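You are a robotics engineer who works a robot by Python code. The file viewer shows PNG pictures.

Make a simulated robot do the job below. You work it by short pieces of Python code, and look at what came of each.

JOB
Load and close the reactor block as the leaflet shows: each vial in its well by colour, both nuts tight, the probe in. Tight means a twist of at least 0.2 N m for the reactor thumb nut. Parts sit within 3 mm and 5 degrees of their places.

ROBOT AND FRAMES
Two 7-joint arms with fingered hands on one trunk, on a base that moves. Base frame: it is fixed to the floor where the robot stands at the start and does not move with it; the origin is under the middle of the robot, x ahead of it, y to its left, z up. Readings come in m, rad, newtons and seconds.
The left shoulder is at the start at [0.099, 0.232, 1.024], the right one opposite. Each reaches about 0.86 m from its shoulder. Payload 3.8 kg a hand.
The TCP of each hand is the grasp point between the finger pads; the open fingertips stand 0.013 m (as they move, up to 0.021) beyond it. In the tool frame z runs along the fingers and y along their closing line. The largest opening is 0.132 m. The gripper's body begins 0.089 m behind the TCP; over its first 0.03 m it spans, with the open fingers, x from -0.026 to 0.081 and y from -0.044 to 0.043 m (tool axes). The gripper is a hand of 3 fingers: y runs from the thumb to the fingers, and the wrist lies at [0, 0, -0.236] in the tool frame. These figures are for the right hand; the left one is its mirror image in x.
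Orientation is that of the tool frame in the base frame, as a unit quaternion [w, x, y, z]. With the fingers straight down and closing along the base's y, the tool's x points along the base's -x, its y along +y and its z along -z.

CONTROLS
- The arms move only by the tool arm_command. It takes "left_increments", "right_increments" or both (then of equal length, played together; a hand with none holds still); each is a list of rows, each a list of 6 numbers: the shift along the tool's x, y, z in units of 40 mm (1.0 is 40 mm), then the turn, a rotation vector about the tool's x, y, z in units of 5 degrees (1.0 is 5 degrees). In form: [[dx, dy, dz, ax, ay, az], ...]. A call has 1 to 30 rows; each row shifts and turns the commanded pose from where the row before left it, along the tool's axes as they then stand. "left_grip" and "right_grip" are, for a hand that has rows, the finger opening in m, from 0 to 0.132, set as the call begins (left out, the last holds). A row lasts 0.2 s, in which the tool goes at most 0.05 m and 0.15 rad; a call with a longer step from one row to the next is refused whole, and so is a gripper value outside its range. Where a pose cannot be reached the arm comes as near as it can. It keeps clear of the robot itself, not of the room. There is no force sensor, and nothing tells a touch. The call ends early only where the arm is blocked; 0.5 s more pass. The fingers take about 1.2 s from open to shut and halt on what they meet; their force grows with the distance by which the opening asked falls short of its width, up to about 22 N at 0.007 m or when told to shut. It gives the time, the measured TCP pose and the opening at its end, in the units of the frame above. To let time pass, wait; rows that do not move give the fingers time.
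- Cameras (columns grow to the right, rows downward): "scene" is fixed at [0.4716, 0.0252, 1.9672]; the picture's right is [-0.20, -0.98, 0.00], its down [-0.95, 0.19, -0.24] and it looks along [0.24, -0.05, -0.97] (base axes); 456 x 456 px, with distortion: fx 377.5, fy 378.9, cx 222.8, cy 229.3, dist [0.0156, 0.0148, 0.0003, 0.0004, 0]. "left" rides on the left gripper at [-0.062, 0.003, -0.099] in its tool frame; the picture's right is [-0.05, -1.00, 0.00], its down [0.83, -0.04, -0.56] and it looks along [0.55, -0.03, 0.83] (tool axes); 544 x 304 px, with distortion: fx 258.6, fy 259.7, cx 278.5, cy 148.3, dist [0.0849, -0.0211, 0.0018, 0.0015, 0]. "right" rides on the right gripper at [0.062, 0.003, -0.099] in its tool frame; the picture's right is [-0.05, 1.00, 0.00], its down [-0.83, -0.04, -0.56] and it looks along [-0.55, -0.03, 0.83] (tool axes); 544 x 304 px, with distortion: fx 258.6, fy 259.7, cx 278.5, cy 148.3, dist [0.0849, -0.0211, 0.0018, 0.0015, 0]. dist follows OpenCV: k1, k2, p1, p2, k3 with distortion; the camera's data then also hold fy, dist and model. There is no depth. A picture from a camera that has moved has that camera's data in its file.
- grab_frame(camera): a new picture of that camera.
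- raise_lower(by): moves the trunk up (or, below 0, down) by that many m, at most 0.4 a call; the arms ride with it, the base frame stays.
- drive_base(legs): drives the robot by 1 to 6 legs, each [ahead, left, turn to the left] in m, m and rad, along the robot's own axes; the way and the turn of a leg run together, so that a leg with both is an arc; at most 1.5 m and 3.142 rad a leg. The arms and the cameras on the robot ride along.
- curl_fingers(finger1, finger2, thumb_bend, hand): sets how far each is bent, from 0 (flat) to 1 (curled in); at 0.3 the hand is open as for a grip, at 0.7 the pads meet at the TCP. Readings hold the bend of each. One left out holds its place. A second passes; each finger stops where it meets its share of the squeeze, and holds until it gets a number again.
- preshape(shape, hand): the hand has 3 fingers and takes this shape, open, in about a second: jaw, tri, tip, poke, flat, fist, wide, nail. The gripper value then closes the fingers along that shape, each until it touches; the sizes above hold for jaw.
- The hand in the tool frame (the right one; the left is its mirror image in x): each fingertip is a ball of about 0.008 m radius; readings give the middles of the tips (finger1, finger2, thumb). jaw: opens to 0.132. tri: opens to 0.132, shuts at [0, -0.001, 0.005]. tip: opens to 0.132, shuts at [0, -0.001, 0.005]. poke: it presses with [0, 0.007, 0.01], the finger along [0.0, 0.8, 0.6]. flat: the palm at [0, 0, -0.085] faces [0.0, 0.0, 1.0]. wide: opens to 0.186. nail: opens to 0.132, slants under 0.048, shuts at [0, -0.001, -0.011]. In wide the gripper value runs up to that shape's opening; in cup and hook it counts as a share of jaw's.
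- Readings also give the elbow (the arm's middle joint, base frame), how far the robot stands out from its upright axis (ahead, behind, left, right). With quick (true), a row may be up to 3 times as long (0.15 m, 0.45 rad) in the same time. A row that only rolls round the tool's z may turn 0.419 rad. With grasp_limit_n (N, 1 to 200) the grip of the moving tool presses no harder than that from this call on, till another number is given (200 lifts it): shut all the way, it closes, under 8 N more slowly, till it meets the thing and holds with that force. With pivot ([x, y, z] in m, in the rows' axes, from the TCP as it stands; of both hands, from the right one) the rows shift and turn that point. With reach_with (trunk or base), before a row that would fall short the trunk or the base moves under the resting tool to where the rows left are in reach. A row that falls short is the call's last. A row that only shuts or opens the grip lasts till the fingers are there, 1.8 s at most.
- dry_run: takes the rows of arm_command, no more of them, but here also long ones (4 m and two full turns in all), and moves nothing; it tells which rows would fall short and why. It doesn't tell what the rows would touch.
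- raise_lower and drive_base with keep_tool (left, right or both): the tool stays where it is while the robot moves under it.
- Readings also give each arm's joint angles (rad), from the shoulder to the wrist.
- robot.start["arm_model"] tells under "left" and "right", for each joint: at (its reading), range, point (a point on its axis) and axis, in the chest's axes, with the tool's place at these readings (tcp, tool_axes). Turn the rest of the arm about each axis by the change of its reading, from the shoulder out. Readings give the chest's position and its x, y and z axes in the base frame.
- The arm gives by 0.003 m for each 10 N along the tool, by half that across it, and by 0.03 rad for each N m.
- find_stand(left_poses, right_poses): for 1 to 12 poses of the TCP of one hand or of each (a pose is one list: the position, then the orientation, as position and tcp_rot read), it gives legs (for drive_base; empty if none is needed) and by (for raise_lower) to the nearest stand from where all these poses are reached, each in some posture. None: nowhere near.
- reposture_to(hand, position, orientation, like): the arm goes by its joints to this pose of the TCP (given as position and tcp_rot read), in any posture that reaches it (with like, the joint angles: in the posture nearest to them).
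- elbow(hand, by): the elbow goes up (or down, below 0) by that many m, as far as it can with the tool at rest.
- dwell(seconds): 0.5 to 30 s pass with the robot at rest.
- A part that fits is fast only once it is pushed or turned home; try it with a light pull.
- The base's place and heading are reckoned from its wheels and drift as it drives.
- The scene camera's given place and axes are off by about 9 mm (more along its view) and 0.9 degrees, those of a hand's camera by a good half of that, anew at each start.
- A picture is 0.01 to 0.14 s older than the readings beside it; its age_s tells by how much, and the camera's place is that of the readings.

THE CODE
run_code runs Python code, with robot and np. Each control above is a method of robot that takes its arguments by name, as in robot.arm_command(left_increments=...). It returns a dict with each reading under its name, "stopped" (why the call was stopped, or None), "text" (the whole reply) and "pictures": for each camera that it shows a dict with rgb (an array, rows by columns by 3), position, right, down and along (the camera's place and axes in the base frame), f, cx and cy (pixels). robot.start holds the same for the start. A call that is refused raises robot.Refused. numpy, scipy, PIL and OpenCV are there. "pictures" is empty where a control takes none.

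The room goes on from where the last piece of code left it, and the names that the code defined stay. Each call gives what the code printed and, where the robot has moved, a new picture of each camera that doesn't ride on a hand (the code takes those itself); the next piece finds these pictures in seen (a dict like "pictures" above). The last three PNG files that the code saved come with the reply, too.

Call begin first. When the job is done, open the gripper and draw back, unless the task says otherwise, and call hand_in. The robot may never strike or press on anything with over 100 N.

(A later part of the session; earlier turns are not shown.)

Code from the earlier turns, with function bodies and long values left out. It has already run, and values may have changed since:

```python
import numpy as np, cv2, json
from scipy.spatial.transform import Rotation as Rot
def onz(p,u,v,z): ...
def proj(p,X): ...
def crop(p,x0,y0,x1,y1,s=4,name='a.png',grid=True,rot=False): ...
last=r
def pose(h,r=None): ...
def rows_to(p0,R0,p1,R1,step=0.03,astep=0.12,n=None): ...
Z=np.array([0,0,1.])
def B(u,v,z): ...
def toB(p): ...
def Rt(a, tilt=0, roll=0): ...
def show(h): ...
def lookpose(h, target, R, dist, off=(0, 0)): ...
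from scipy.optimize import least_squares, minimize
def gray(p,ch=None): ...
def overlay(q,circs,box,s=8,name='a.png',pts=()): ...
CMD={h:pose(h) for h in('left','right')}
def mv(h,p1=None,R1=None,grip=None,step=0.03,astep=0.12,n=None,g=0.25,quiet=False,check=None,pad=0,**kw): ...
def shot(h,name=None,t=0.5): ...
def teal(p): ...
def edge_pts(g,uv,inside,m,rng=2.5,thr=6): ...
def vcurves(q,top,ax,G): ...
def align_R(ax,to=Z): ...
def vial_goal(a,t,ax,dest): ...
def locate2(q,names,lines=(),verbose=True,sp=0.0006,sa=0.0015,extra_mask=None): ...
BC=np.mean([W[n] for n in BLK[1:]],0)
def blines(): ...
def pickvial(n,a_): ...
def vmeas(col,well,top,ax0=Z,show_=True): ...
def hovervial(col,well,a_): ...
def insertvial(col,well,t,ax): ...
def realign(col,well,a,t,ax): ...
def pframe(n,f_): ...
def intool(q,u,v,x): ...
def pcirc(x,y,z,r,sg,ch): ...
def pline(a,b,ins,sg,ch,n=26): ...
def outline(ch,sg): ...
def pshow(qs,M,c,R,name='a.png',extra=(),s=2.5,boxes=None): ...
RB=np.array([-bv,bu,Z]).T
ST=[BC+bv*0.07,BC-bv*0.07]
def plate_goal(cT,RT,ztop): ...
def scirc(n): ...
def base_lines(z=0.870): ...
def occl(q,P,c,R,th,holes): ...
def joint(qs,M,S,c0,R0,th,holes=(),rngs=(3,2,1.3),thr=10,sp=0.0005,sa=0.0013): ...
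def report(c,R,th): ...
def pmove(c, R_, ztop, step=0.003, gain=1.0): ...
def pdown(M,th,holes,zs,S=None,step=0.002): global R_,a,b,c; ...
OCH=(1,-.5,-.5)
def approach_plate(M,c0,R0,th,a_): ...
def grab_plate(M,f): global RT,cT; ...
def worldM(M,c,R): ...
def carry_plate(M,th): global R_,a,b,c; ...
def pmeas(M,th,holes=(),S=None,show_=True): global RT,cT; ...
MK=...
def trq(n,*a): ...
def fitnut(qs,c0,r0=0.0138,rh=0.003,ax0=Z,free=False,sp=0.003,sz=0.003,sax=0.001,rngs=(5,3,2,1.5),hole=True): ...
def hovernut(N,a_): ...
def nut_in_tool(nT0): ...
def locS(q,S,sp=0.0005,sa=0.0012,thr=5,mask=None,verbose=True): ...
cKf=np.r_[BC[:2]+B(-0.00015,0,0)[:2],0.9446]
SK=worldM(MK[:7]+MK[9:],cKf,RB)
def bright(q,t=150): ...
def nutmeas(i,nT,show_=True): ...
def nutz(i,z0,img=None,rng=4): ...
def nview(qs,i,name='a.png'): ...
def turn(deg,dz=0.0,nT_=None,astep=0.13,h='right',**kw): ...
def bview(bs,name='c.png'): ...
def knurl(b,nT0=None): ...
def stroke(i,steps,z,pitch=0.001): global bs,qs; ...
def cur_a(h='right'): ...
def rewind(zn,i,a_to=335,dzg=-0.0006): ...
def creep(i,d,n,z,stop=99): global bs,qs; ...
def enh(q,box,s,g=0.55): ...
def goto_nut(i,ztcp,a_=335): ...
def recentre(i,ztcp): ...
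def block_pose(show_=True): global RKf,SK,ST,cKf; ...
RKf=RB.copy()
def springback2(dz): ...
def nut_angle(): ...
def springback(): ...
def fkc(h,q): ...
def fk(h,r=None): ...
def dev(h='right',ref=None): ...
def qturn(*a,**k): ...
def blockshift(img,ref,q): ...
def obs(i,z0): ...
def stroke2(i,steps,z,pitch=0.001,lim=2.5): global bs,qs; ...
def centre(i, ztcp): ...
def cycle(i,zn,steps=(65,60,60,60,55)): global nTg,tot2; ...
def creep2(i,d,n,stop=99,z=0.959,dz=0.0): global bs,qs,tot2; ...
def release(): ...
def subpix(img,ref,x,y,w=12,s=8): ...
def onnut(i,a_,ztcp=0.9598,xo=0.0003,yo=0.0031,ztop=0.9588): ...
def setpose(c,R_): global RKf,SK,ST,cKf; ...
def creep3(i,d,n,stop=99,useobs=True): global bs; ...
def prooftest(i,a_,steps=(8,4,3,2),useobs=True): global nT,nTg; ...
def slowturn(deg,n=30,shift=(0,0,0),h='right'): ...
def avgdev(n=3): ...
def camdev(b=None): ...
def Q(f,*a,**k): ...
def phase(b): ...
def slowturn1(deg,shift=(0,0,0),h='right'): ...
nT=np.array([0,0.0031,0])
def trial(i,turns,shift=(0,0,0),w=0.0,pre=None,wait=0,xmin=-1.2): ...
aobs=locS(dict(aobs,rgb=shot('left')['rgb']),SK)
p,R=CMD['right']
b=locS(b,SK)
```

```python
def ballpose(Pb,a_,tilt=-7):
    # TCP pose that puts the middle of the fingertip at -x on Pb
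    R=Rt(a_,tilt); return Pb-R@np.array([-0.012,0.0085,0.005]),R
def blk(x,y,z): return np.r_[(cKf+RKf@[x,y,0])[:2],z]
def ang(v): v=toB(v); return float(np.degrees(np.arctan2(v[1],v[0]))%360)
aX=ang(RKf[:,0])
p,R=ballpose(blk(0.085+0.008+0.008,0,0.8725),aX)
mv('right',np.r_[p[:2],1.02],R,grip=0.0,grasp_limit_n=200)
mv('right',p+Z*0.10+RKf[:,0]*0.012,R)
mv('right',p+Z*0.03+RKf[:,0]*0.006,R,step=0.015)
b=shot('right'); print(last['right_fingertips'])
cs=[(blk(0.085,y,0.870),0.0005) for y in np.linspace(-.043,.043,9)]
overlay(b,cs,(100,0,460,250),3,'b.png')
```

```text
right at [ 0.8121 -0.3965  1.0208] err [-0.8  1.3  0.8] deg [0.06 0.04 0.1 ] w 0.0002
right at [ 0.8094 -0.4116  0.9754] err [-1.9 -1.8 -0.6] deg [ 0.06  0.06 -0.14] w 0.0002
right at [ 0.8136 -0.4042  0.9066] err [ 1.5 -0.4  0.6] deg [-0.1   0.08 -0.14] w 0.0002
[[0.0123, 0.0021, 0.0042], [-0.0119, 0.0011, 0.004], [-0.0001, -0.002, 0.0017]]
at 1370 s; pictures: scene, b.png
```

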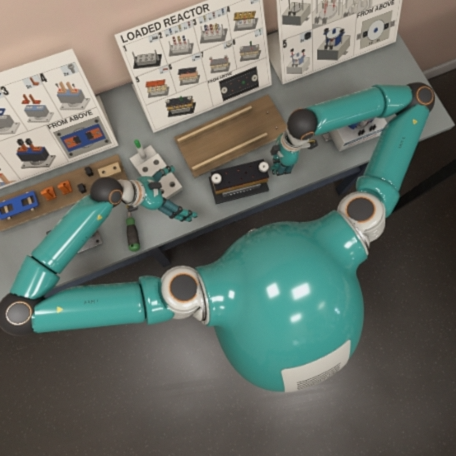

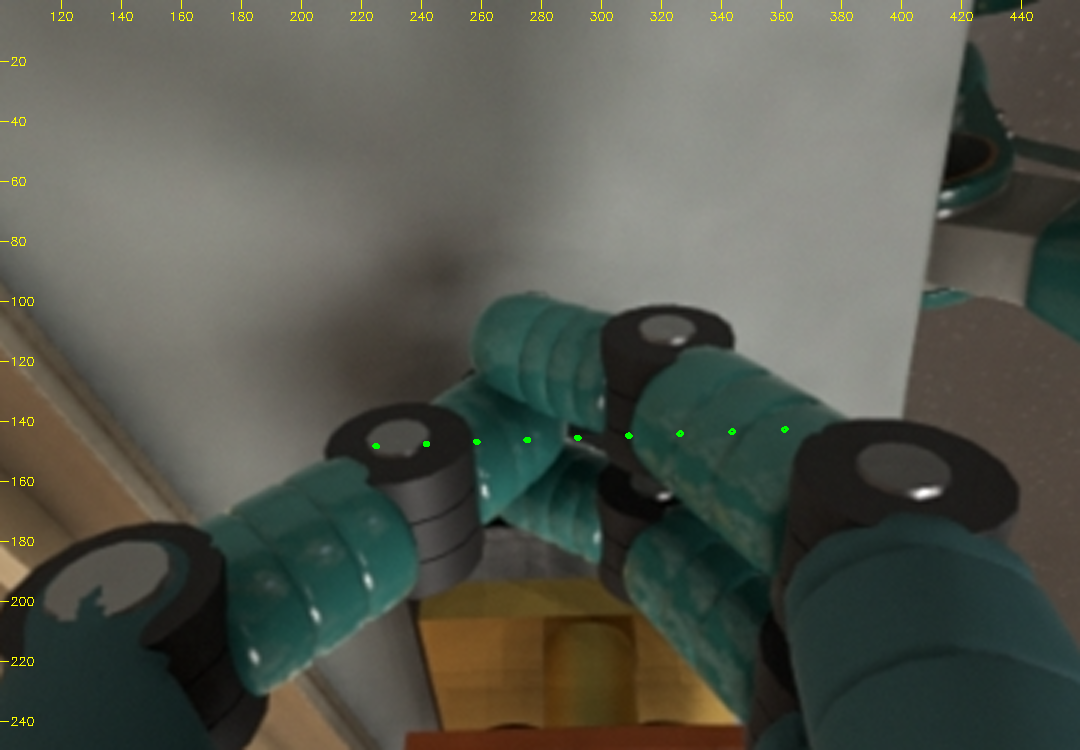

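```python
def lidL(name=None):
    q=dict(aobs); q['rgb']=shot('left')['rgb']; M=MK[:7]+MK[9:]; m=teal(q); best=None
    def un(x): return cKf+np.r_[x[:2],0]*1e-3,Rot.from_rotvec([0,0,x[2]*1e-2]).as_matrix()@RKf
    x=np.zeros(3); gs={}
    for rng in(7,4,2,1.3):
        S=worldM(M,*un(x)); es=[]
        for P,ins,sg,ch in S:
            if ch not in gs: gs[ch]=gray(q,ch)
            es.append(edge_pts(sg*gs[ch],proj(q,P),proj(q,ins)[0],m,rng if len(P)!=32 else min(rng,2),5))
        use=[k for k in range(len(S)) if len(S[k][0])!=32 or rng<=2]
        def f(x):
            S=worldM(M,*un(x)); return np.concatenate([(((proj(q,S[k][0])-es[k][0])*es[k][1]).sum(1))[es[k][2]] for k in use]+[x*0.02])
        r=least_squares(f,x,loss='soft_l1',f_scale=0.4); x=r.x
    setpose(*un(x)); sh_=toB(cKf-BC)[:2]*1e3; yw=float(np.degrees(Rot.from_matrix(RKf@RB.T).as_rotvec()[2]))
    print('lid',np.round(sh_,2),'yaw',round(yw,2),'n',len(r.fun),'med',round(float(np.median(np.abs(r.fun))),2))
    if name: pshow([q],MK,cKf,RKf,name,s=2)
    return sh_,yw
def ballpose(Pb,a_,tilt=-7):
    R=Rt(a_,tilt); return Pb-R@np.array([-0.012,0.001,0.004]),R
s0,_=lidL()
p,R=ballpose(blk(0.085+0.008+0.004,0,0.8725),aX)
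mv('right',p+Z*0.006,R,step=0.008); mv('right',p,R,step=0.003)
d=-RKf[:,0].copy()
for k in range(7):
    p,R=CMD['right']; mv('right',p+d*0.003,R,step=0.0015,g=0); s,yw=lidL('a.png')
    if s[1]>-2.0: break
```

```text
lid [-3.54 -7.86] yaw -7.57 n 218 med 0.36
right at [ 0.8044 -0.3925  0.8817] err [-1.3 -0.7  0.7] deg [-0.01  0.15 -0.14] w 0.0002
right at [ 0.8049 -0.3919  0.8763] err [-0.8 -0.   1.3] deg [-0.01  0.15 -0.14] w 0.0002
right at [ 0.8068 -0.3888  0.8749] err [ 0.9  0.1 -0.4] deg [-0.    0.11 -0.1 ] w 0.0002
lid [-3.48 -7.99] yaw -7.5 n 223 med 0.37
right at [ 0.8066 -0.3875  0.8745] err [ 0.3 -1.6 -0.8] deg [-0.26  0.07 -0.11] w 0.0002
lid [-3.33 -7.55] yaw -7.54 n 221 med 0.4
right at [ 0.8066 -0.3871  0.8746] err [-0.1 -4.2 -0.7] deg [-0.55  0.28 -0.1 ] w 0.0002
lid [-3.05 -6.67] yaw -7.35 n 205 med 0.37
right at [ 0.8069 -0.3854  0.876 ] err [-0.2 -5.5  0.7] deg [-0.71  0.31 -0.1 ] w 0.0002
lid [-2.71 -4.99] yaw -7.24 n 217 med 0.31
right at [ 0.8072 -0.384   0.8757] err [-0.3 -7.   0.4] deg [-0.8   0.24 -0.1 ] w 0.0002
lid [-2.05 -0.94] yaw -7.22 n 188 med 0.33
at 1378 s; pictures: scene, a.png
```

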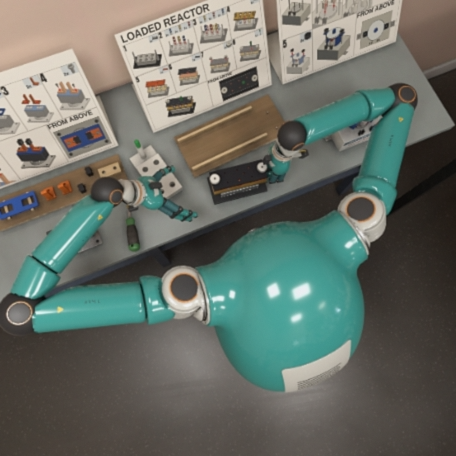

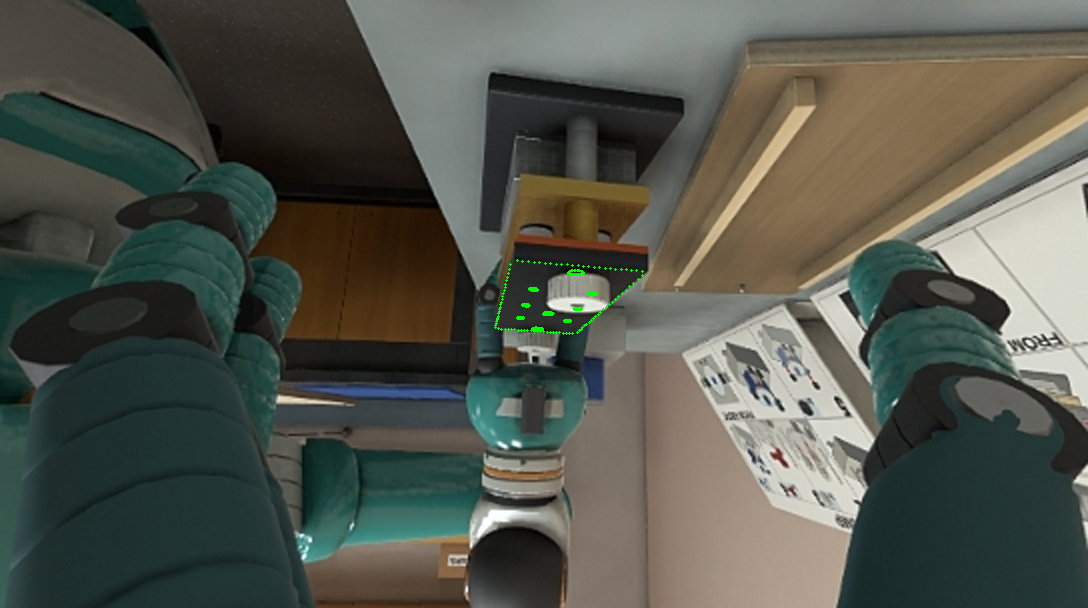

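```python
p,R=CMD['right']; mv('right',p-d*0.018,R,step=0.004); p,R=CMD['right']; mv('right',np.r_[(p-d*0.012)[:2],1.0],R,step=0.02)
def measure_lid():
    R=Rt(265); mv('right',np.r_[(ST[1]-R@nT)[:2],1.0],R,grip=0.05,quiet=True)
    lidL(); block_pose(True); Q(block_pose,False)
measure_lid()
```

```text
right at [ 0.8057 -0.3949  0.8746] err [ 0.7 -0.1 -0.7] deg [ 0.    0.12 -0.18] w 0.0002
right at [ 0.8038 -0.4063  1.    ] err [0.2 0.4 0. ] deg [ 0.07 -0.01 -0.14] w 0.0002
lid [-2.78 -2.54] yaw -7.5 n 239 med 0.4
joint2 [(0, 0, 69), (0, 1, 164), (1, 0, 54), (1, 1, 224)] med 0.13 [ 0.  -0.   0.   0.   0.   0.   0.1  0.1 -0.1 -0.2  0.4 -0.  -0.3 -0.3  0.  -0. ]
lid shift mm [-2.7  -4.11] z 0.9442 yaw -7.72
at 1385 s; pictures: scene, a.png
```

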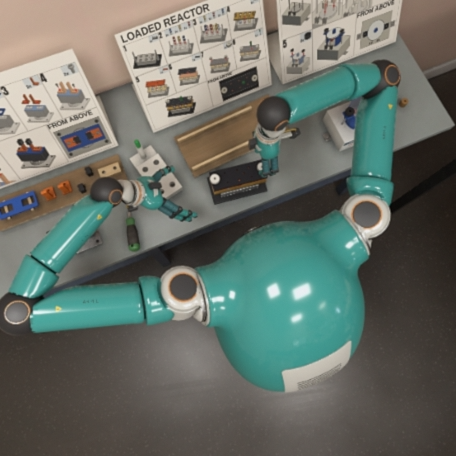

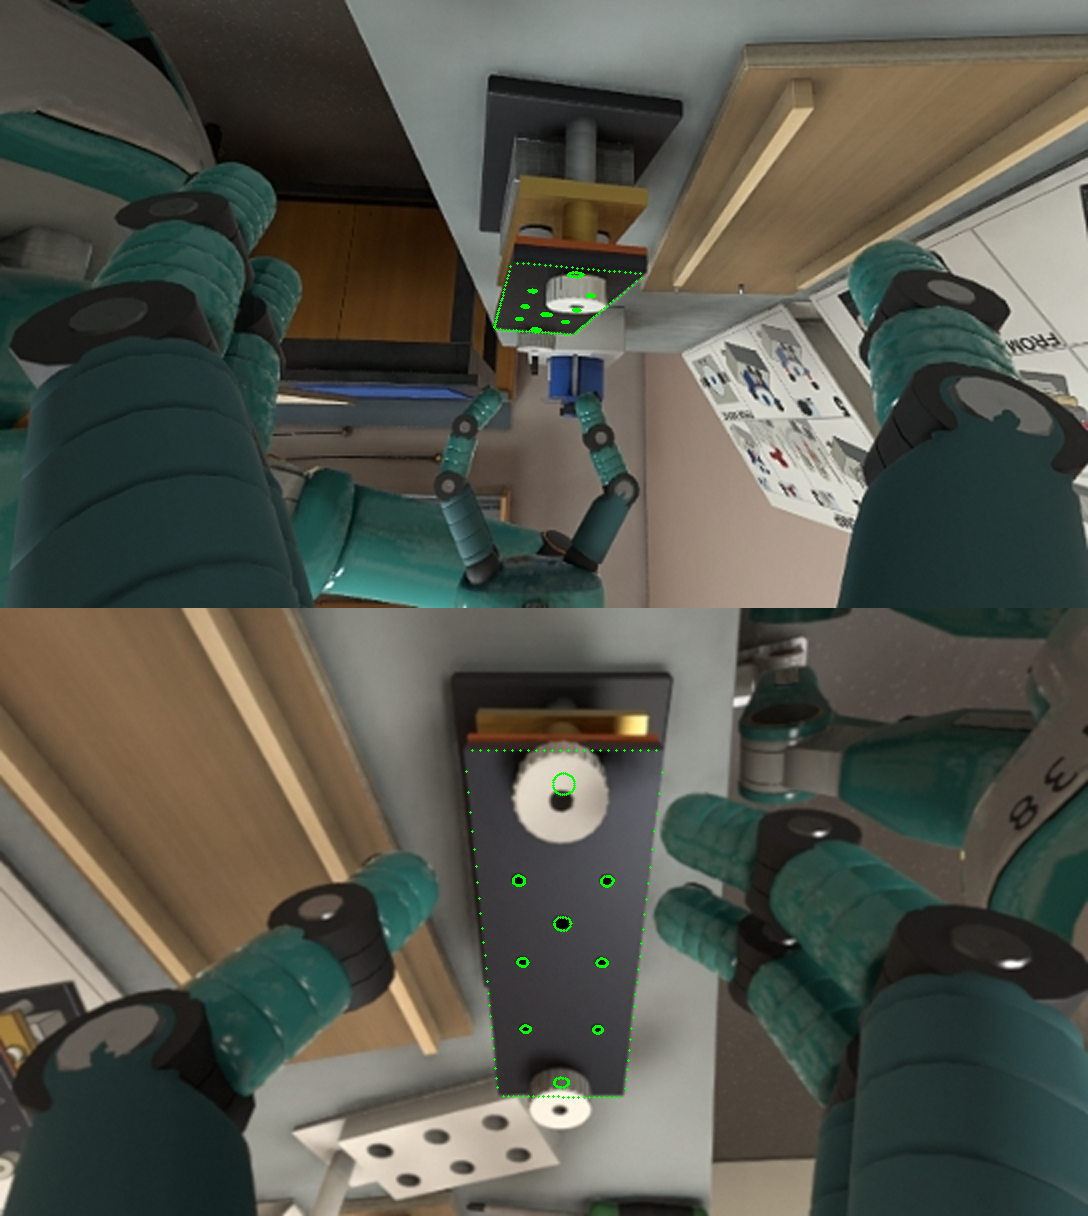

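```python
def gopush(x,y,d,tilt=-3,zb=0.8715,gap=0.004):
    a_=ang(-d); p,R=ballpose(blk(x,y,zb)-d*(0.008+gap),a_,tilt)
    p0,R0=CMD['right']; mv('right',np.r_[p0[:2],max(p0[2],1.0)],R0,quiet=True,grip=0.0) if p0[2]<0.995 else None
    mv('right',np.r_[(p-d*0.012)[:2],1.0],R,grip=0.0,quiet=True)
    mv('right',p+Z*0.03-d*0.008,R,step=0.02,quiet=True); mv('right',p+Z*0.006,R,step=0.008,quiet=True); mv('right',p,R,step=0.003)
def backoff(d,b=0.016):
    p,R=CMD['right']; mv('right',p-d*b,R,step=0.004,quiet=True); p,R=CMD['right']; mv('right',np.r_[(p-d*0.010)[:2],1.0],R,step=0.02,quiet=True)
aobs=locS(dict(aobs,rgb=shot('left')['rgb']),SK)
d=RKf[:,1].copy(); gopush(0.068,-0.043,d)
for k in range(9):
    p,R=CMD['right']; mv('right',p+d*0.003,R,step=0.0015,g=0); s,yw=lidL('a.png')
    if yw>-1.2 or s[0]>2.5: break
backoff(d); lidL('a.png')
```

```text
locS left 233 med 0.17 [ 0.1  0.4  0.1 -0.  -0.1  0.4 -0.3 -0.4]
Traceback (most recent call last):
  File "code138", line 9, in <module>
    d=RKf[:,1].copy(); gopush(0.068,-0.043,d)
                       ~~~~~~^^^^^^^^^^^^^^^^
  File "code138", line 5, in gopush
    mv('right',p+Z*0.03-d*0.008,R,step=0.02,quiet=True); mv('right',p+Z*0.006,R,step=0.008,quiet=True); mv('right',p,R,step=0.003)
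    ~~^^^^^^^^^^^^^^^^^^^^^^^^^^^^^^^^^^^^^^^^^^^^^^^^^
  File "code30", line 23, in mv
    if 'every row' not in t: raise RuntimeError(t)
                             ^^^^^^^^^^^^^^^^^^^^^
RuntimeError: right hand would fall short: row 3, 4, 5 (row 3: joint 4, 6 at its end (1 is at the shoulder); short by 0.01 m and 0.0 rad; the last pose is in reach with the trunk moved by 0.05 m; with reach_with the robot looks for a place from which the rows are in reach)
at 1389 s; pictures: scene
```

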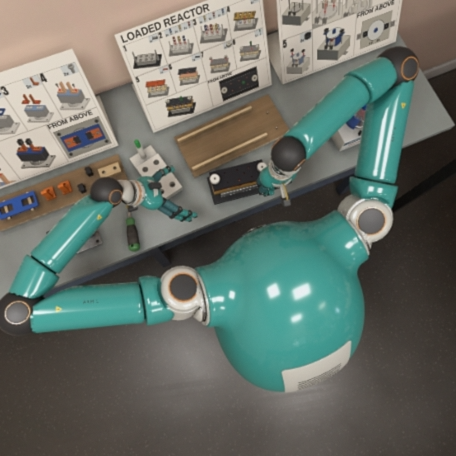

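```python
def ballpose(Pb,a_,tilt=-7,roll=0):
    R=Rt(a_,tilt,roll); return Pb-R@np.array([-0.012,0.001,0.004]),R
def gopush(x,y,d,tilt=-3,zb=0.8715,gap=0.004,roll=0):
    a_=ang(-d); p,R=ballpose(blk(x,y,zb)-d*(0.008+gap),a_,tilt,roll)
    p0,R0=CMD['right']; assert p0[2]>0.995
    mv('right',np.r_[(p-d*0.012)[:2],1.0],R,grip=0.0,quiet=True)
    t=robot.dry_run(right_increments=rows_to(*CMD['right'],p-d*0.012,R,n=10))['text'].split('\n')[0]; print(t); assert 'every row' in t
    mv('right',p+Z*0.03-d*0.008,R,step=0.02,quiet=True); mv('right',p+Z*0.006,R,step=0.008,quiet=True); mv('right',p,R,step=0.003)
gopush(0.068,-0.043,d,roll=20,zb=0.872); show('right')
lidL('a.png')
```

```text
every row is in reach
right at [ 0.7445 -0.3377  0.8744] err [ 0.  -0.4 -1.1] deg [-0.03 -0.04  0.24] w 0.0
right uvz [ 0.7445 -0.3377  0.8744] x [-0.9897  0.1333 -0.0531] z [ 0.0037 -0.3461 -0.9382] w 0.0 j [2.286, 0.695, -1.559, 2.346, 1.874, -1.553, 0.642]
lid [-2.47 -4.03] yaw -7.55 n 226 med 0.41
at 1396 s; pictures: scene, a.png
```

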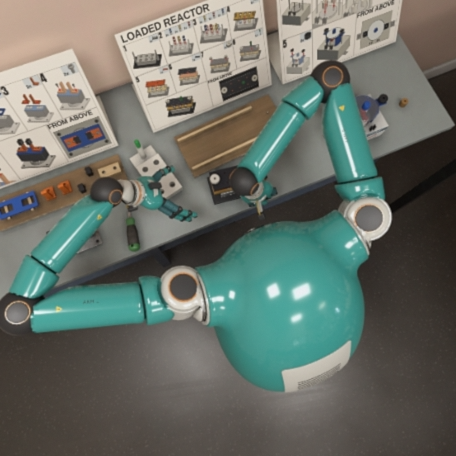

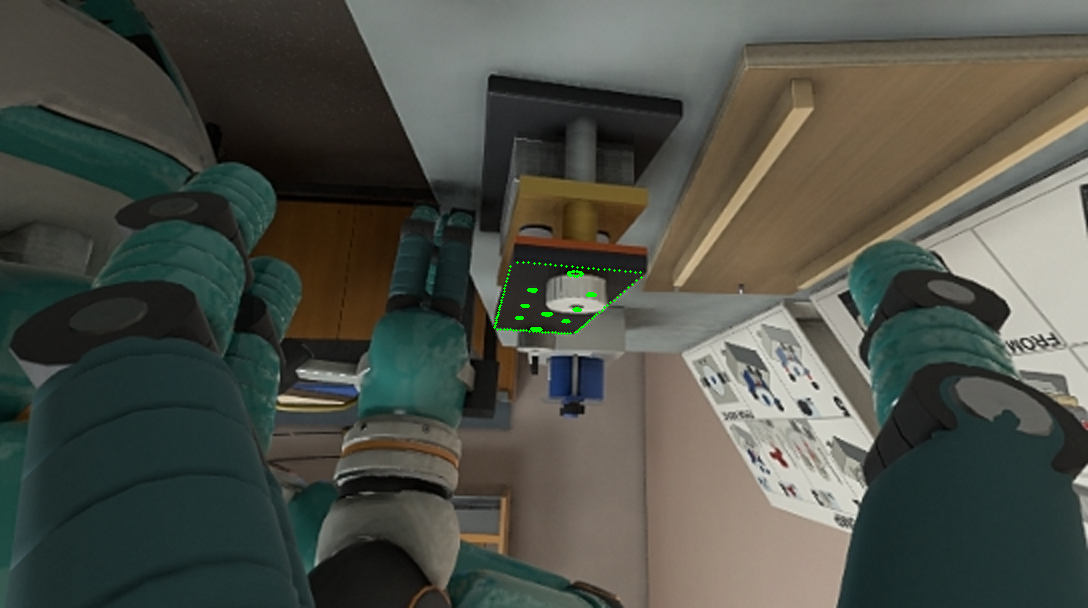

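```python
for k in range(9):
    p,R=CMD['right']; mv('right',p+d*0.003,R,step=0.0015,g=0); s,yw=lidL('a.png')
    if yw>-1.2 or s[0]>2.5: break
backoff(d); lidL('a.png')
```

```text
right at [ 0.747  -0.3371  0.8762] err [-0.5  0.6  1. ] deg [-0.12  0.06 -0.07] w 0.0
lid [-2.49 -4.07] yaw -7.52 n 225 med 0.41
right at [ 0.7509 -0.3391  0.8763] err [ 0.4 -0.9  1.1] deg [-0.14 -0.03  0.06] w 0.0
lid [-2.35 -3.73] yaw -7.62 n 224 med 0.37
right at [ 0.7499 -0.3392  0.8757] err [-3.5 -0.6  0.5] deg [0.01 0.19 0.14] w 0.0
lid [-1.83 -2.88] yaw -7.33 n 207 med 0.33
right at [ 0.7541 -0.3386  0.8771] err [-2.3  0.4  1.9] deg [0.03 0.31 0.12] w 0.0
lid [ 0.01 -2.87] yaw -6.73 n 238 med 0.35
right at [ 0.7557 -0.3389  0.8765] err [-3.7  0.5  1.3] deg [-0.08  0.32  0.12] w 0.0
lid [ 1.37 -3.02] yaw -5.48 n 241 med 0.36
right at [ 0.7603 -0.3408  0.8763] err [-2.  -1.   1.1] deg [-0.08  0.32  0.12] w 0.0
lid [ 3.32 -3.02] yaw -4.22 n 230 med 0.34
lid [ 2.67 -4.57] yaw -4.32 n 229 med 0.3
at 1413 s; pictures: scene, a.png
```

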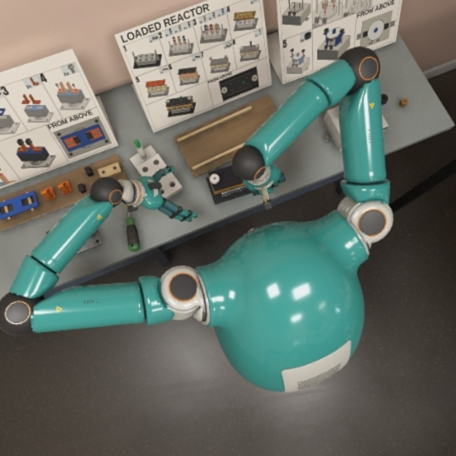

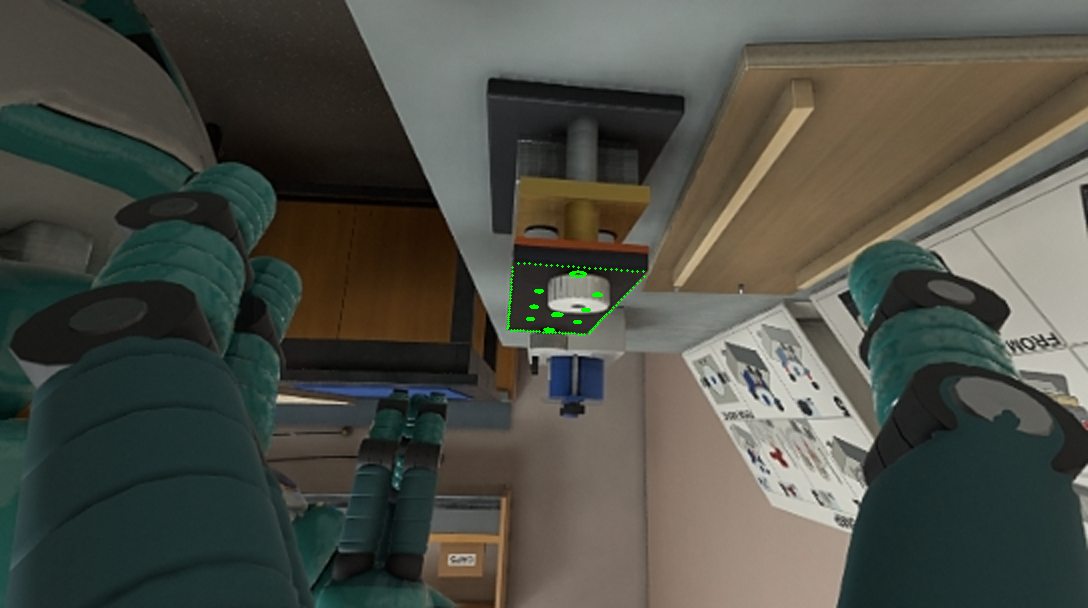

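```python
measure_lid(); aobs=locS(dict(aobs,rgb=shot('left')['rgb']),SK)
d=-RKf[:,0].copy(); need=-toB(cKf-BC)[1]
gopush(0.085,0.033,d,tilt=-6,zb=0.8722)
p_start=CMD['right'][0].copy(); c_start=cKf.copy()
for k in range(8):
    p,R=CMD['right']; mv('right',p+d*(0.003 if k<3 else 0.002),R,step=0.0015,g=0)
    adv=(pose('right')[0]-p_start)@d-0.0042; lidL('a.png'); print('   advance',round(adv*1e3,1),'need',round(need*1e3,1))
    if adv>need+0.0005: break
backoff(d); measure_lid()
```

```text
lid [ 2.6  -4.46] yaw -4.3 n 241 med 0.34
joint2 [(0, 0, 77), (0, 1, 153), (1, 0, 44), (1, 1, 224)] med 0.1 [-0.1  0.1 -0.  -0.  -0.   0.  -1.6 -0.   0.8  0.2 -0.2  0.3 -0.1 -0.4 -0.  -0. ]
lid shift mm [ 2.65 -4.81] z 0.9446 yaw -4.13
locS left 232 med 0.15 [-0.1  0.1 -0.   0.1  0.2  0.5 -0.1 -0.4]
every row is in reach
right at [ 0.8513 -0.3918  0.8743] err [-0.   0.  -0.6] deg [-0.17 -0.15 -0.25] w 0.0001
right at [ 0.8515 -0.3875  0.8738] err [-0.   1.4 -1. ] deg [-0.13 -0.11 -0.19] w 0.0001
lid [ 2.64 -4.7 ] yaw -4.3 n 230 med 0.31
   advance 0.1 need 4.8
right at [ 0.8519 -0.3872  0.8749] err [ 0.1 -1.3  0.1] deg [-0.13 -0.11 -0.19] w 0.0001
lid [ 2.6  -4.81] yaw -4.31 n 232 med 0.29
   advance 0.5 need 4.8
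right at [ 0.8514 -0.3848  0.8736] err [-0.6 -2.  -1.2] deg [-0.27  0.08 -0.26] w 0.0001
lid [ 2.73 -4.21] yaw -4.25 n 228 med 0.37
   advance 2.8 need 4.8
right at [ 0.8514 -0.3846  0.8738] err [-0.8 -3.7 -1. ] deg [-0.43  0.11 -0.43] w 0.0001
lid [ 2.77 -3.55] yaw -4.19 n 225 med 0.36
   advance 3.0 need 4.8
right at [ 0.8509 -0.3843  0.8754] err [-1.4 -5.4  0.6] deg [-0.52  0.04 -0.43] w 0.0001
lid [ 2.89 -2.8 ] yaw -3.96 n 207 med 0.24
   advance 3.3 need 4.8
right at [ 0.8531 -0.382   0.8767] err [ 0.6 -5.1  1.9] deg [-0.45 -0.06 -0.35] w 0.0001
lid [ 2.94 -1.91] yaw -3.39 n 200 med 0.25
   advance 5.8 need 4.8
lid [ 2.75 -2.31] yaw -3.44 n 204 med 0.26
joint2 [(0, 0, 76), (0, 1, 128), (1, 0, 45), (1, 1, 224)] med 0.11 [-0.1  0.   0.   0.  -0.   0.  -0.9  0.   0.3  0.4 -0.5  0.2  0.  -0.4  0.1 -0. ]
lid shift mm [ 2.72 -2.62] z 0.9445 yaw -3.38
at 1440 s; pictures: scene, a.png
```

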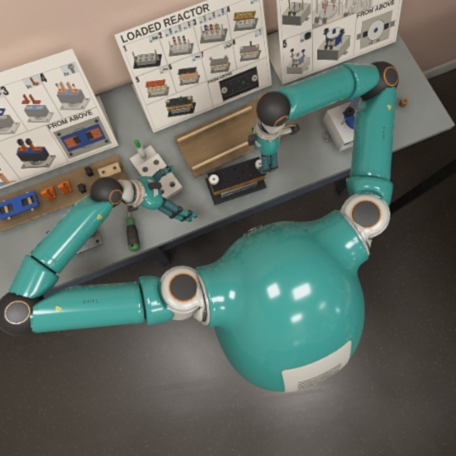

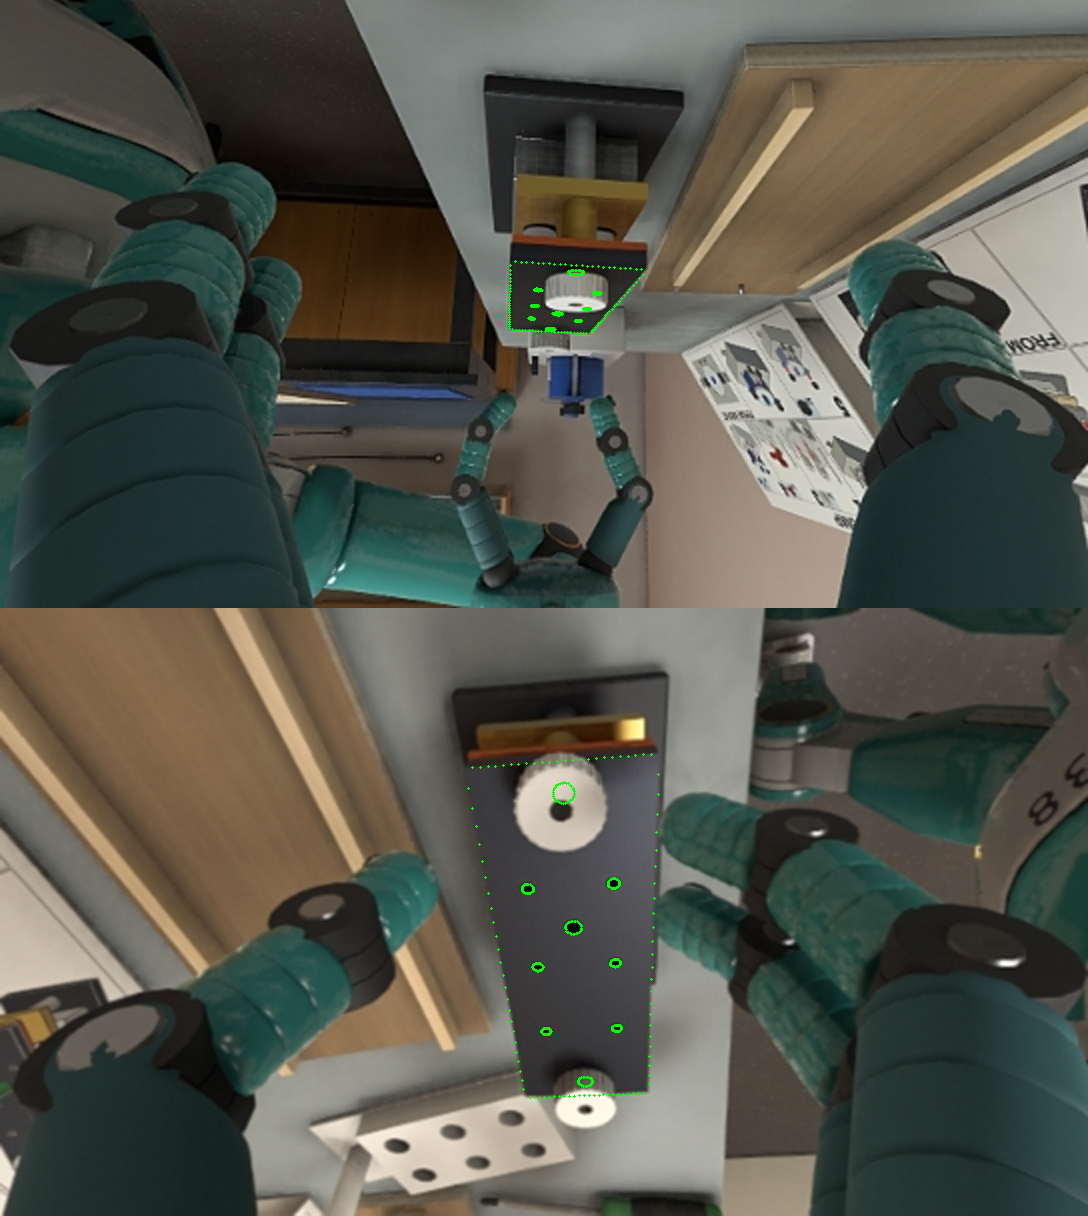

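```python
aobs=locS(dict(aobs,rgb=shot('left')['rgb']),SK)
d=-RKf[:,0].copy()
gopush(0.085,0.033,d,tilt=-6,zb=0.8722)
for st in(0.006,0.003,0.002,0.002,0.0024):
    p,R=CMD['right']; mv('right',p+d*st,R,step=0.0015,g=0); s,yw=lidL()
    if s[1]>0.5: break
backoff(d); measure_lid(); aobs=locS(dict(aobs,rgb=shot('left')['rgb']),SK)
d=-RKf[:,1].copy(); print(ang(-d))
a_=ang(-d); p,R=ballpose(blk(-0.048,0.029,0.890)-d*(0.008+0.006),a_,-25)
print(toB(p),robot.dry_run(right_increments=rows_to(*CMD['right'],np.r_[(p-d*0.03)[:2],1.0],R,n=10)+rows_to(np.r_[(p-d*0.03)[:2],1.0],R,p,R,n=6))['text'].split('\n')[0])
```

```text
locS left 202 med 0.12 [-0.1  0.4  0.   1.1  0.1  0.2  0.  -0.4]
every row is in reach
right at [ 0.8533 -0.3897  0.8738] err [ 0.5 -0.3 -1.1] deg [0.19 0.08 0.08] w 0.0
right at [ 0.8521 -0.3827  0.8739] err [-1.2  0.7 -0.7] deg [0.14 0.06 0.06] w 0.0
lid [ 2.72 -2.7 ] yaw -3.46 n 190 med 0.28
right at [ 0.8516 -0.3832  0.8753] err [-1.8 -2.8  0.7] deg [-0.02  0.08  0.06] w 0.0
lid [ 2.7  -2.74] yaw -3.44 n 194 med 0.22
right at [ 0.8517 -0.3829  0.8754] err [-1.9 -4.5  0.8] deg [-0.21 -0.06 -0.03] w 0.0
lid [ 2.77 -2.61] yaw -3.37 n 214 med 0.25
right at [ 0.8515 -0.3828  0.8754] err [-2.2 -6.4  0.8] deg [-0.36 -0.04  0.05] w 0.0
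lid [ 2.76 -2.3 ] yaw -3.37 n 213 med 0.27
right at [ 0.8527 -0.3808  0.8766] err [-1.2 -6.7  2. ] deg [-0.45 -0.11  0.05] w 0.0
lid [ 2.71 -0.06] yaw -2.79 n 207 med 0.4
lid [ 2.56 -1.33] yaw -2.65 n 205 med 0.33
joint2 [(0, 0, 76), (0, 1, 134), (1, 0, 47), (1, 1, 224)] med 0.1 [-0.1  0.  -0.  -0.  -0.1  0.  -1.4 -0.   0.2  0.2 -0.2  0.   0.  -0.5  0.1 -0. ]
lid shift mm [2.56 0.12] z 0.9448 yaw -2.71
locS left 210 med 0.13 [-0.1 -0.1 -0.   0.2 -0.1  0.2  0.1 -0.5]
357.1071970430155
[ 0.8835 -0.2292  0.8886] right hand would fall short: row 9, 10, 11, 12, 13, 14, 15, 16 (row 9: joint 6, 7 at its end (1 is at the shoulder); short by 0.005 m and 0.052 rad; another posture of the arm reaches the last pose; with reach_with the robot looks for a place from which the rows are in reach)
at 1459 s; pictures: scene, a.png
```

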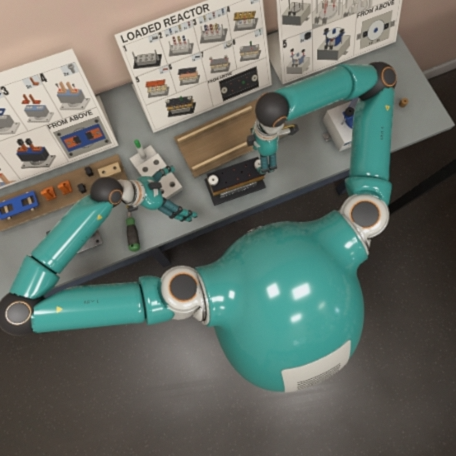

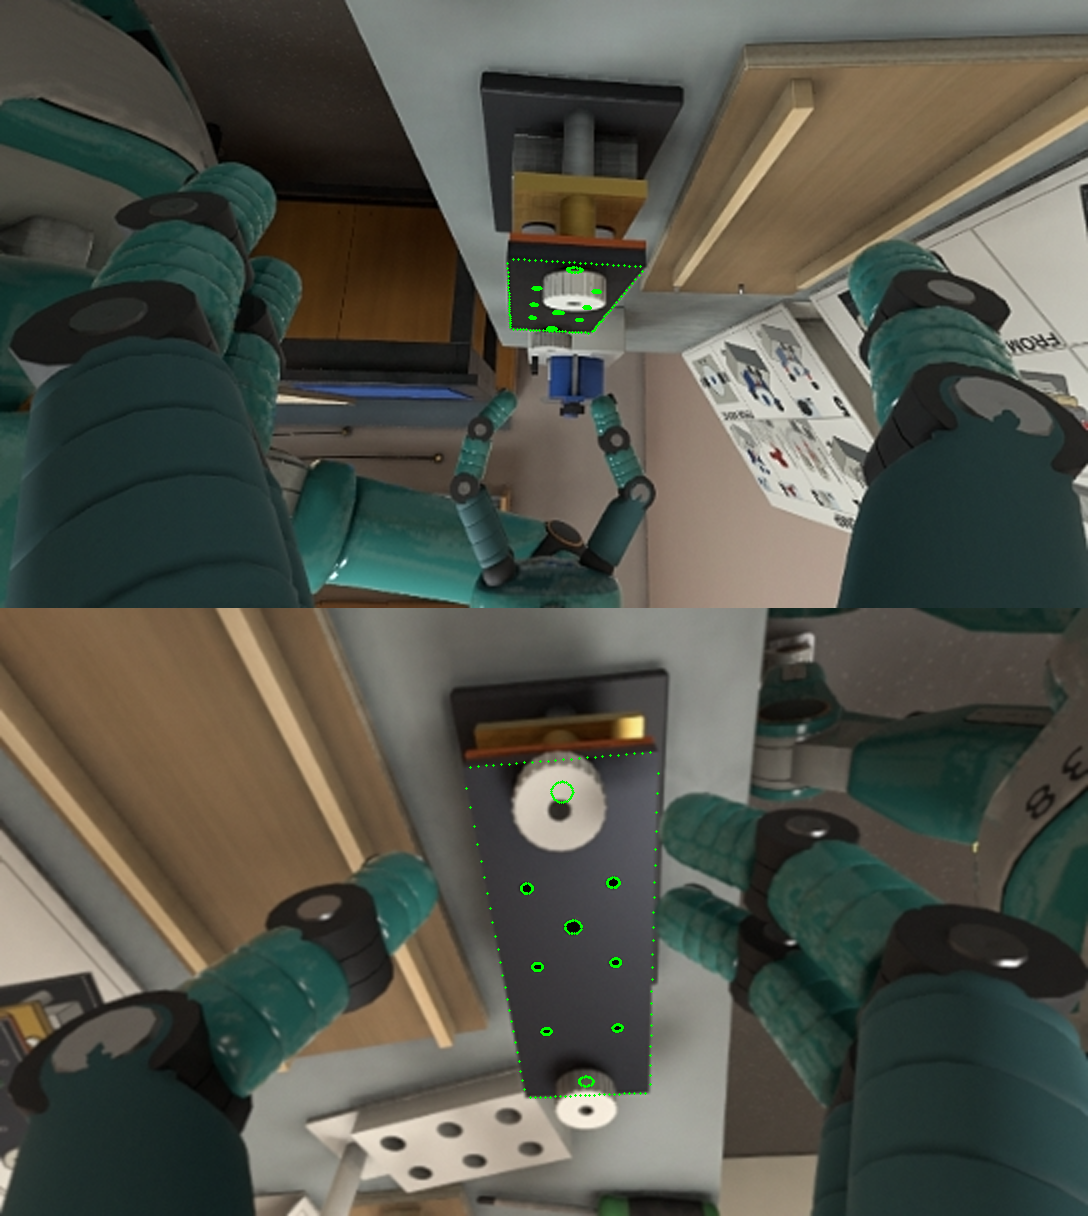

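```python
a_=ang(d); R=Rt(a_,25); Pb=blk(-0.048,0.029,0.8895)-d*(0.008+0.005); p=Pb-R@np.array([0.012,0.001,0.004])
print(toB(p),toB(R[:,2]),'other tip',toB(p+R@[-0.012,0.001,0.004]))
pa=np.r_[(p-d*0.03)[:2],1.0]
t=robot.dry_run(right_increments=rows_to(*CMD['right'],pa,R,n=10)+rows_to(pa,R,p,R,n=6))['text'].split('\n')[0]; print(t)
if 'every row' in t:
    mv('right',pa,R,grip=0.0)
    mv('right',p+Z*0.03-d*0.012,R,step=0.015)
    lidL('a.png')
```

```text
[ 0.8824 -0.2311  0.8881] [-0.4221  0.0213 -0.9063] other tip [ 0.8916 -0.2306  0.8794]
every row is in reach
right at [ 0.9122 -0.2318  0.9995] err [-0.1  0.9 -0.5] deg [-0.2   0.14  0.04] w 0.0
right at [ 0.8945 -0.2307  0.9177] err [ 0.2  1.  -0.4] deg [-0.3   0.04  0.18] w 0.0
lid [ 2.45 -0.62] yaw -2.69 n 203 med 0.26
at 1464 s; pictures: scene, a.png
```

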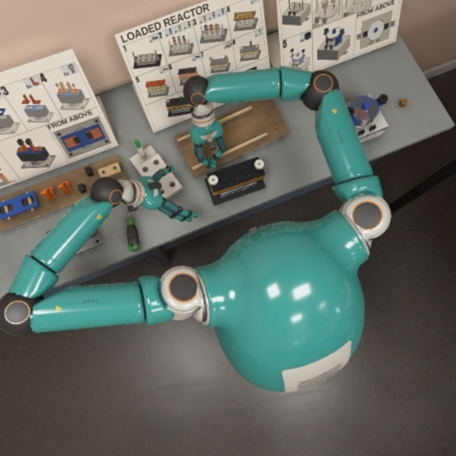

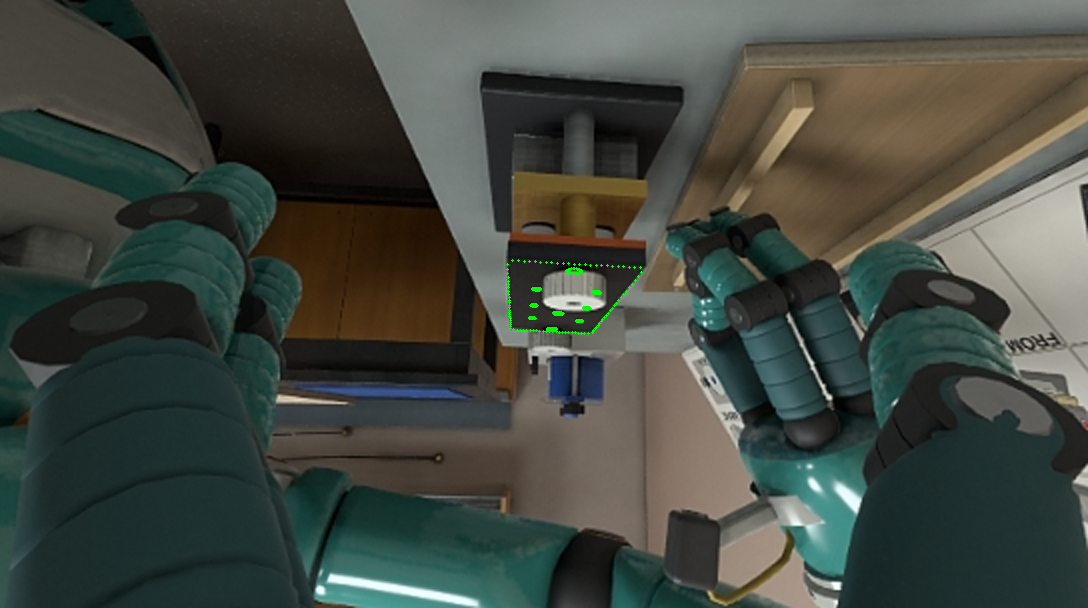

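```python
for x,y,z in[(748/2,68/2,.872),(746/2,45/2,.860),(644/2,291/2,.872),(792/2,108/2,.885),(682/2,104/2,.870),(682/2,88/2,.860)]: print(toB(onz(aobs,x,y,z)))
```

```text
[ 0.8927 -0.1669  0.872 ]
[ 0.8931 -0.1691  0.86  ]
[ 0.919  -0.5075  0.872 ]
[ 0.9115 -0.1723  0.885 ]
[ 0.8744 -0.1938  0.87  ]
[ 0.8753 -0.1966  0.86  ]
at 1464 s; pictures: none, as the robot has not moved
```

```python
p1=p+Z*0.002+d*0.002
mv('right',p1+Z*0.008-d*0.001,R,step=0.008); mv('right',p1,R,step=0.003); lidL('b.png')
for k in range(9):
    p_,R=CMD['right']; mv('right',p_+d*(0.003 if k<2 else 0.0018),R,step=0.0015,g=0); s,yw=lidL('a.png')
    if s[0]-70*np.radians(yw)<0.6: break
p_,R=CMD['right']; mv('right',p_-d*0.010+Z*0.001,R,step=0.004); p_,R=CMD['right']; mv('right',p_-d*0.012+Z*0.03,R,step=0.01)
p_,R=CMD['right']; mv('right',np.r_[(p_-d*0.02)[:2],1.0],R,step=0.02)
measure_lid()
```

```text
right at [ 0.8822 -0.2315  0.8977] err [ 0.8 -0.4 -0.4] deg [ 0.17 -0.01  0.19] w 0.0
right at [ 0.8803 -0.2317  0.8911] err [-0.1 -0.7  1. ] deg [ 0.28 -0.03  0.17] w 0.0
lid [ 2.47 -0.61] yaw -2.7 n 211 med 0.27
right at [ 0.8788 -0.2298  0.8892] err [ 1.4  1.2 -1.1] deg [ 0.09 -0.12  0.15] w 0.0
lid [ 2.27 -0.7 ] yaw -2.69 n 211 med 0.32
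right at [ 0.8786 -0.2299  0.8892] err [ 4.2  1.  -1.1] deg [ 0.28 -0.14 -0.01] w 0.0
lid [ 1.75 -1.41] yaw -2.78 n 225 med 0.29
right at [ 0.8785 -0.2297  0.8891] err [ 6.   1.1 -1.2] deg [ 0.12 -0.37 -0.1 ] w 0.0
lid [ 1.58 -1.58] yaw -2.72 n 217 med 0.25
right at [ 0.8754 -0.23    0.8906] err [4.6 0.7 0.3] deg [ 0.22 -0.5  -0.12] w 0.0
lid [ 0.04 -1.69] yaw -1.66 n 224 med 0.26
right at [ 0.8736 -0.2295  0.8899] err [ 4.6  1.1 -0.4] deg [ 0.15 -0.35  0.02] w 0.0
lid [-1.11 -1.53] yaw -0.85 n 228 med 0.31
right at [ 0.8789 -0.2318  0.8907] err [-0.  -0.7 -0.6] deg [ 0.21 -0.02  0.12] w 0.0
right at [ 0.891  -0.2311  0.9218] err [0.  0.8 0.6] deg [ 0.16 -0.01  0.09] w 0.0
right at [ 0.9106 -0.2318  1.0009] err [-0.3  0.9  0.9] deg [0.16 0.1  0.18] w 0.0
lid [-0.29 -0.09] yaw -0.83 n 222 med 0.4
joint2 [(0, 0, 78), (0, 1, 144), (1, 0, 54), (1, 1, 224)] med 0.1 [-0.1  0.  -0.  -0.  -0.   0.  -0.5 -0.1  0.3  0.2 -0.3  0.1  0.1 -0.5  0.1  0. ]
lid shift mm [-0.29  1.19] z 0.945 yaw -0.82
at 1482 s; pictures: scene, b.png, a.png
```

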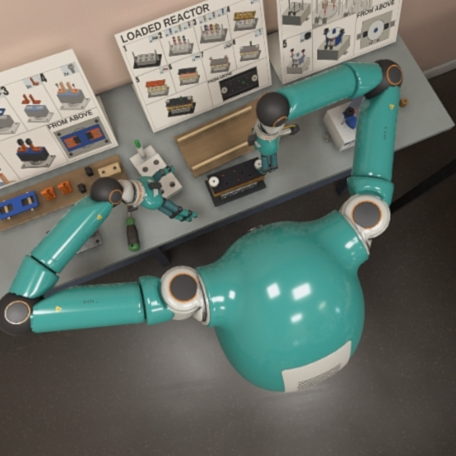

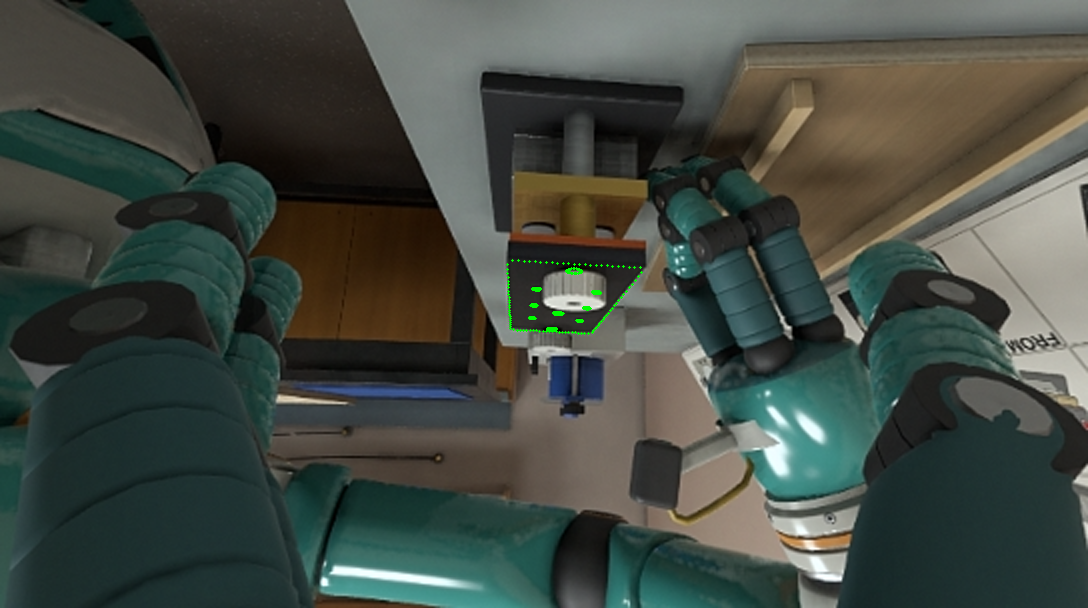

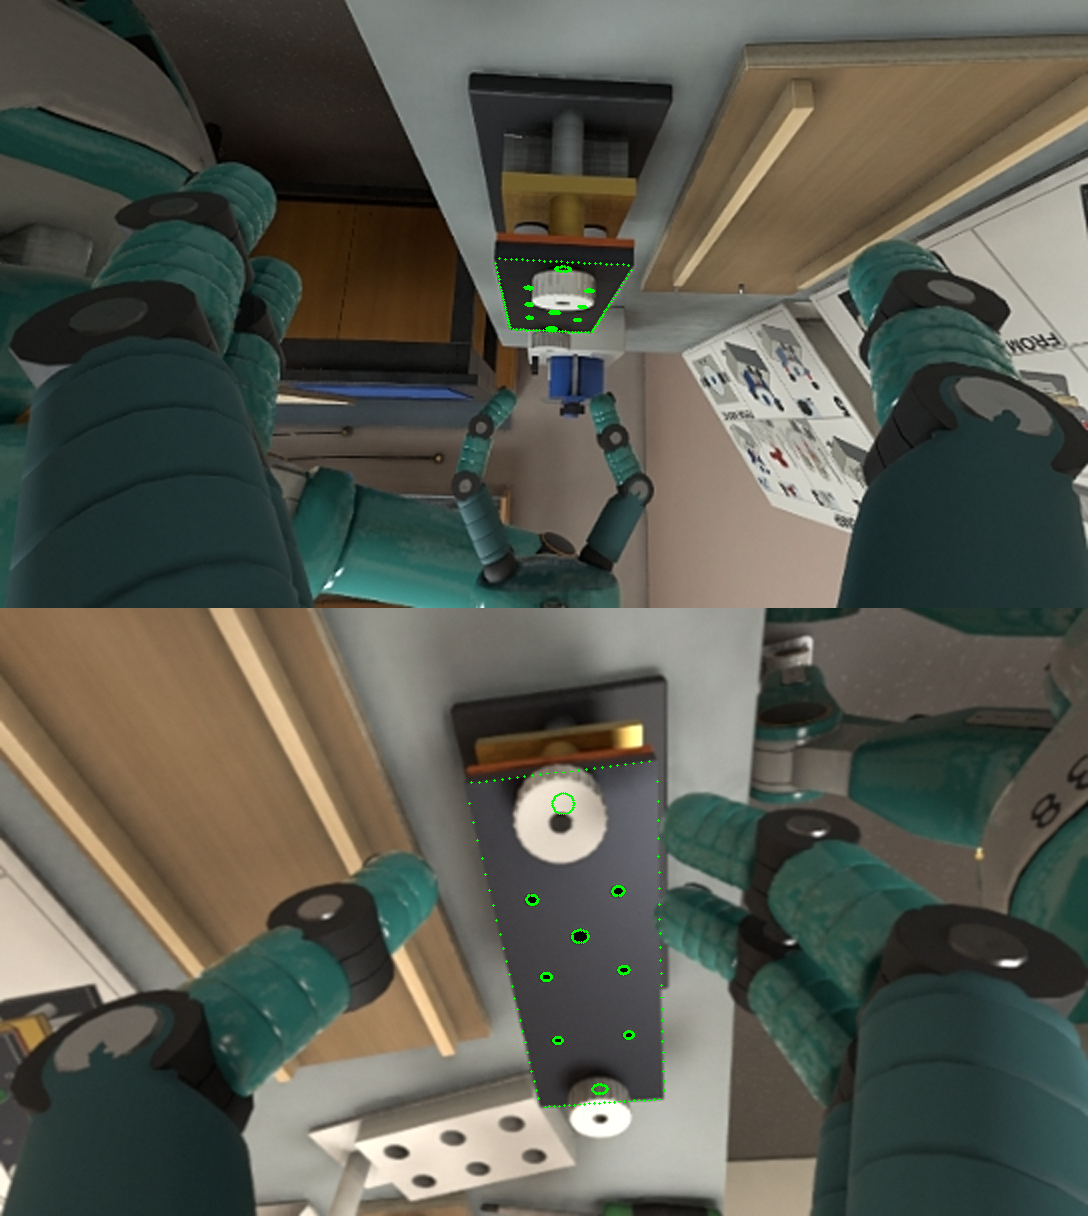

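```python
cKf0,RKf0=cKf.copy(),RKf.copy()
PR=B(1.0175,-0.0455,0.95)
p,R=CMD['left']; mv('left',p+Z*0.07,R)
RL=Rt(320,15); pL=lookpose('left',PR,RL,0.22); print('left',toB(pL))
RR=Rt(235,-35); pR=lookpose('right',PR,RR,0.23); print('right',toB(pR))
mv('left',pL,RL)
a=shot('left'); crop(a,0,0,544,304,2,'a.png')
```

```text
left at [ 0.8214 -0.1045  1.0447] err [-0.8  0.1  0.2] deg [ 0.13 -0.06 -0.11] w 0.1315
left [0.9544 0.0033 1.0154]
right [ 0.9535 -0.1309  0.9878]
left at [0.9549 0.0044 1.0148] err [ 0.5  1.1 -0.6] deg [-0.13 -0.14  0.26] w 0.1315
at 1485 s; pictures: scene, a.png
```

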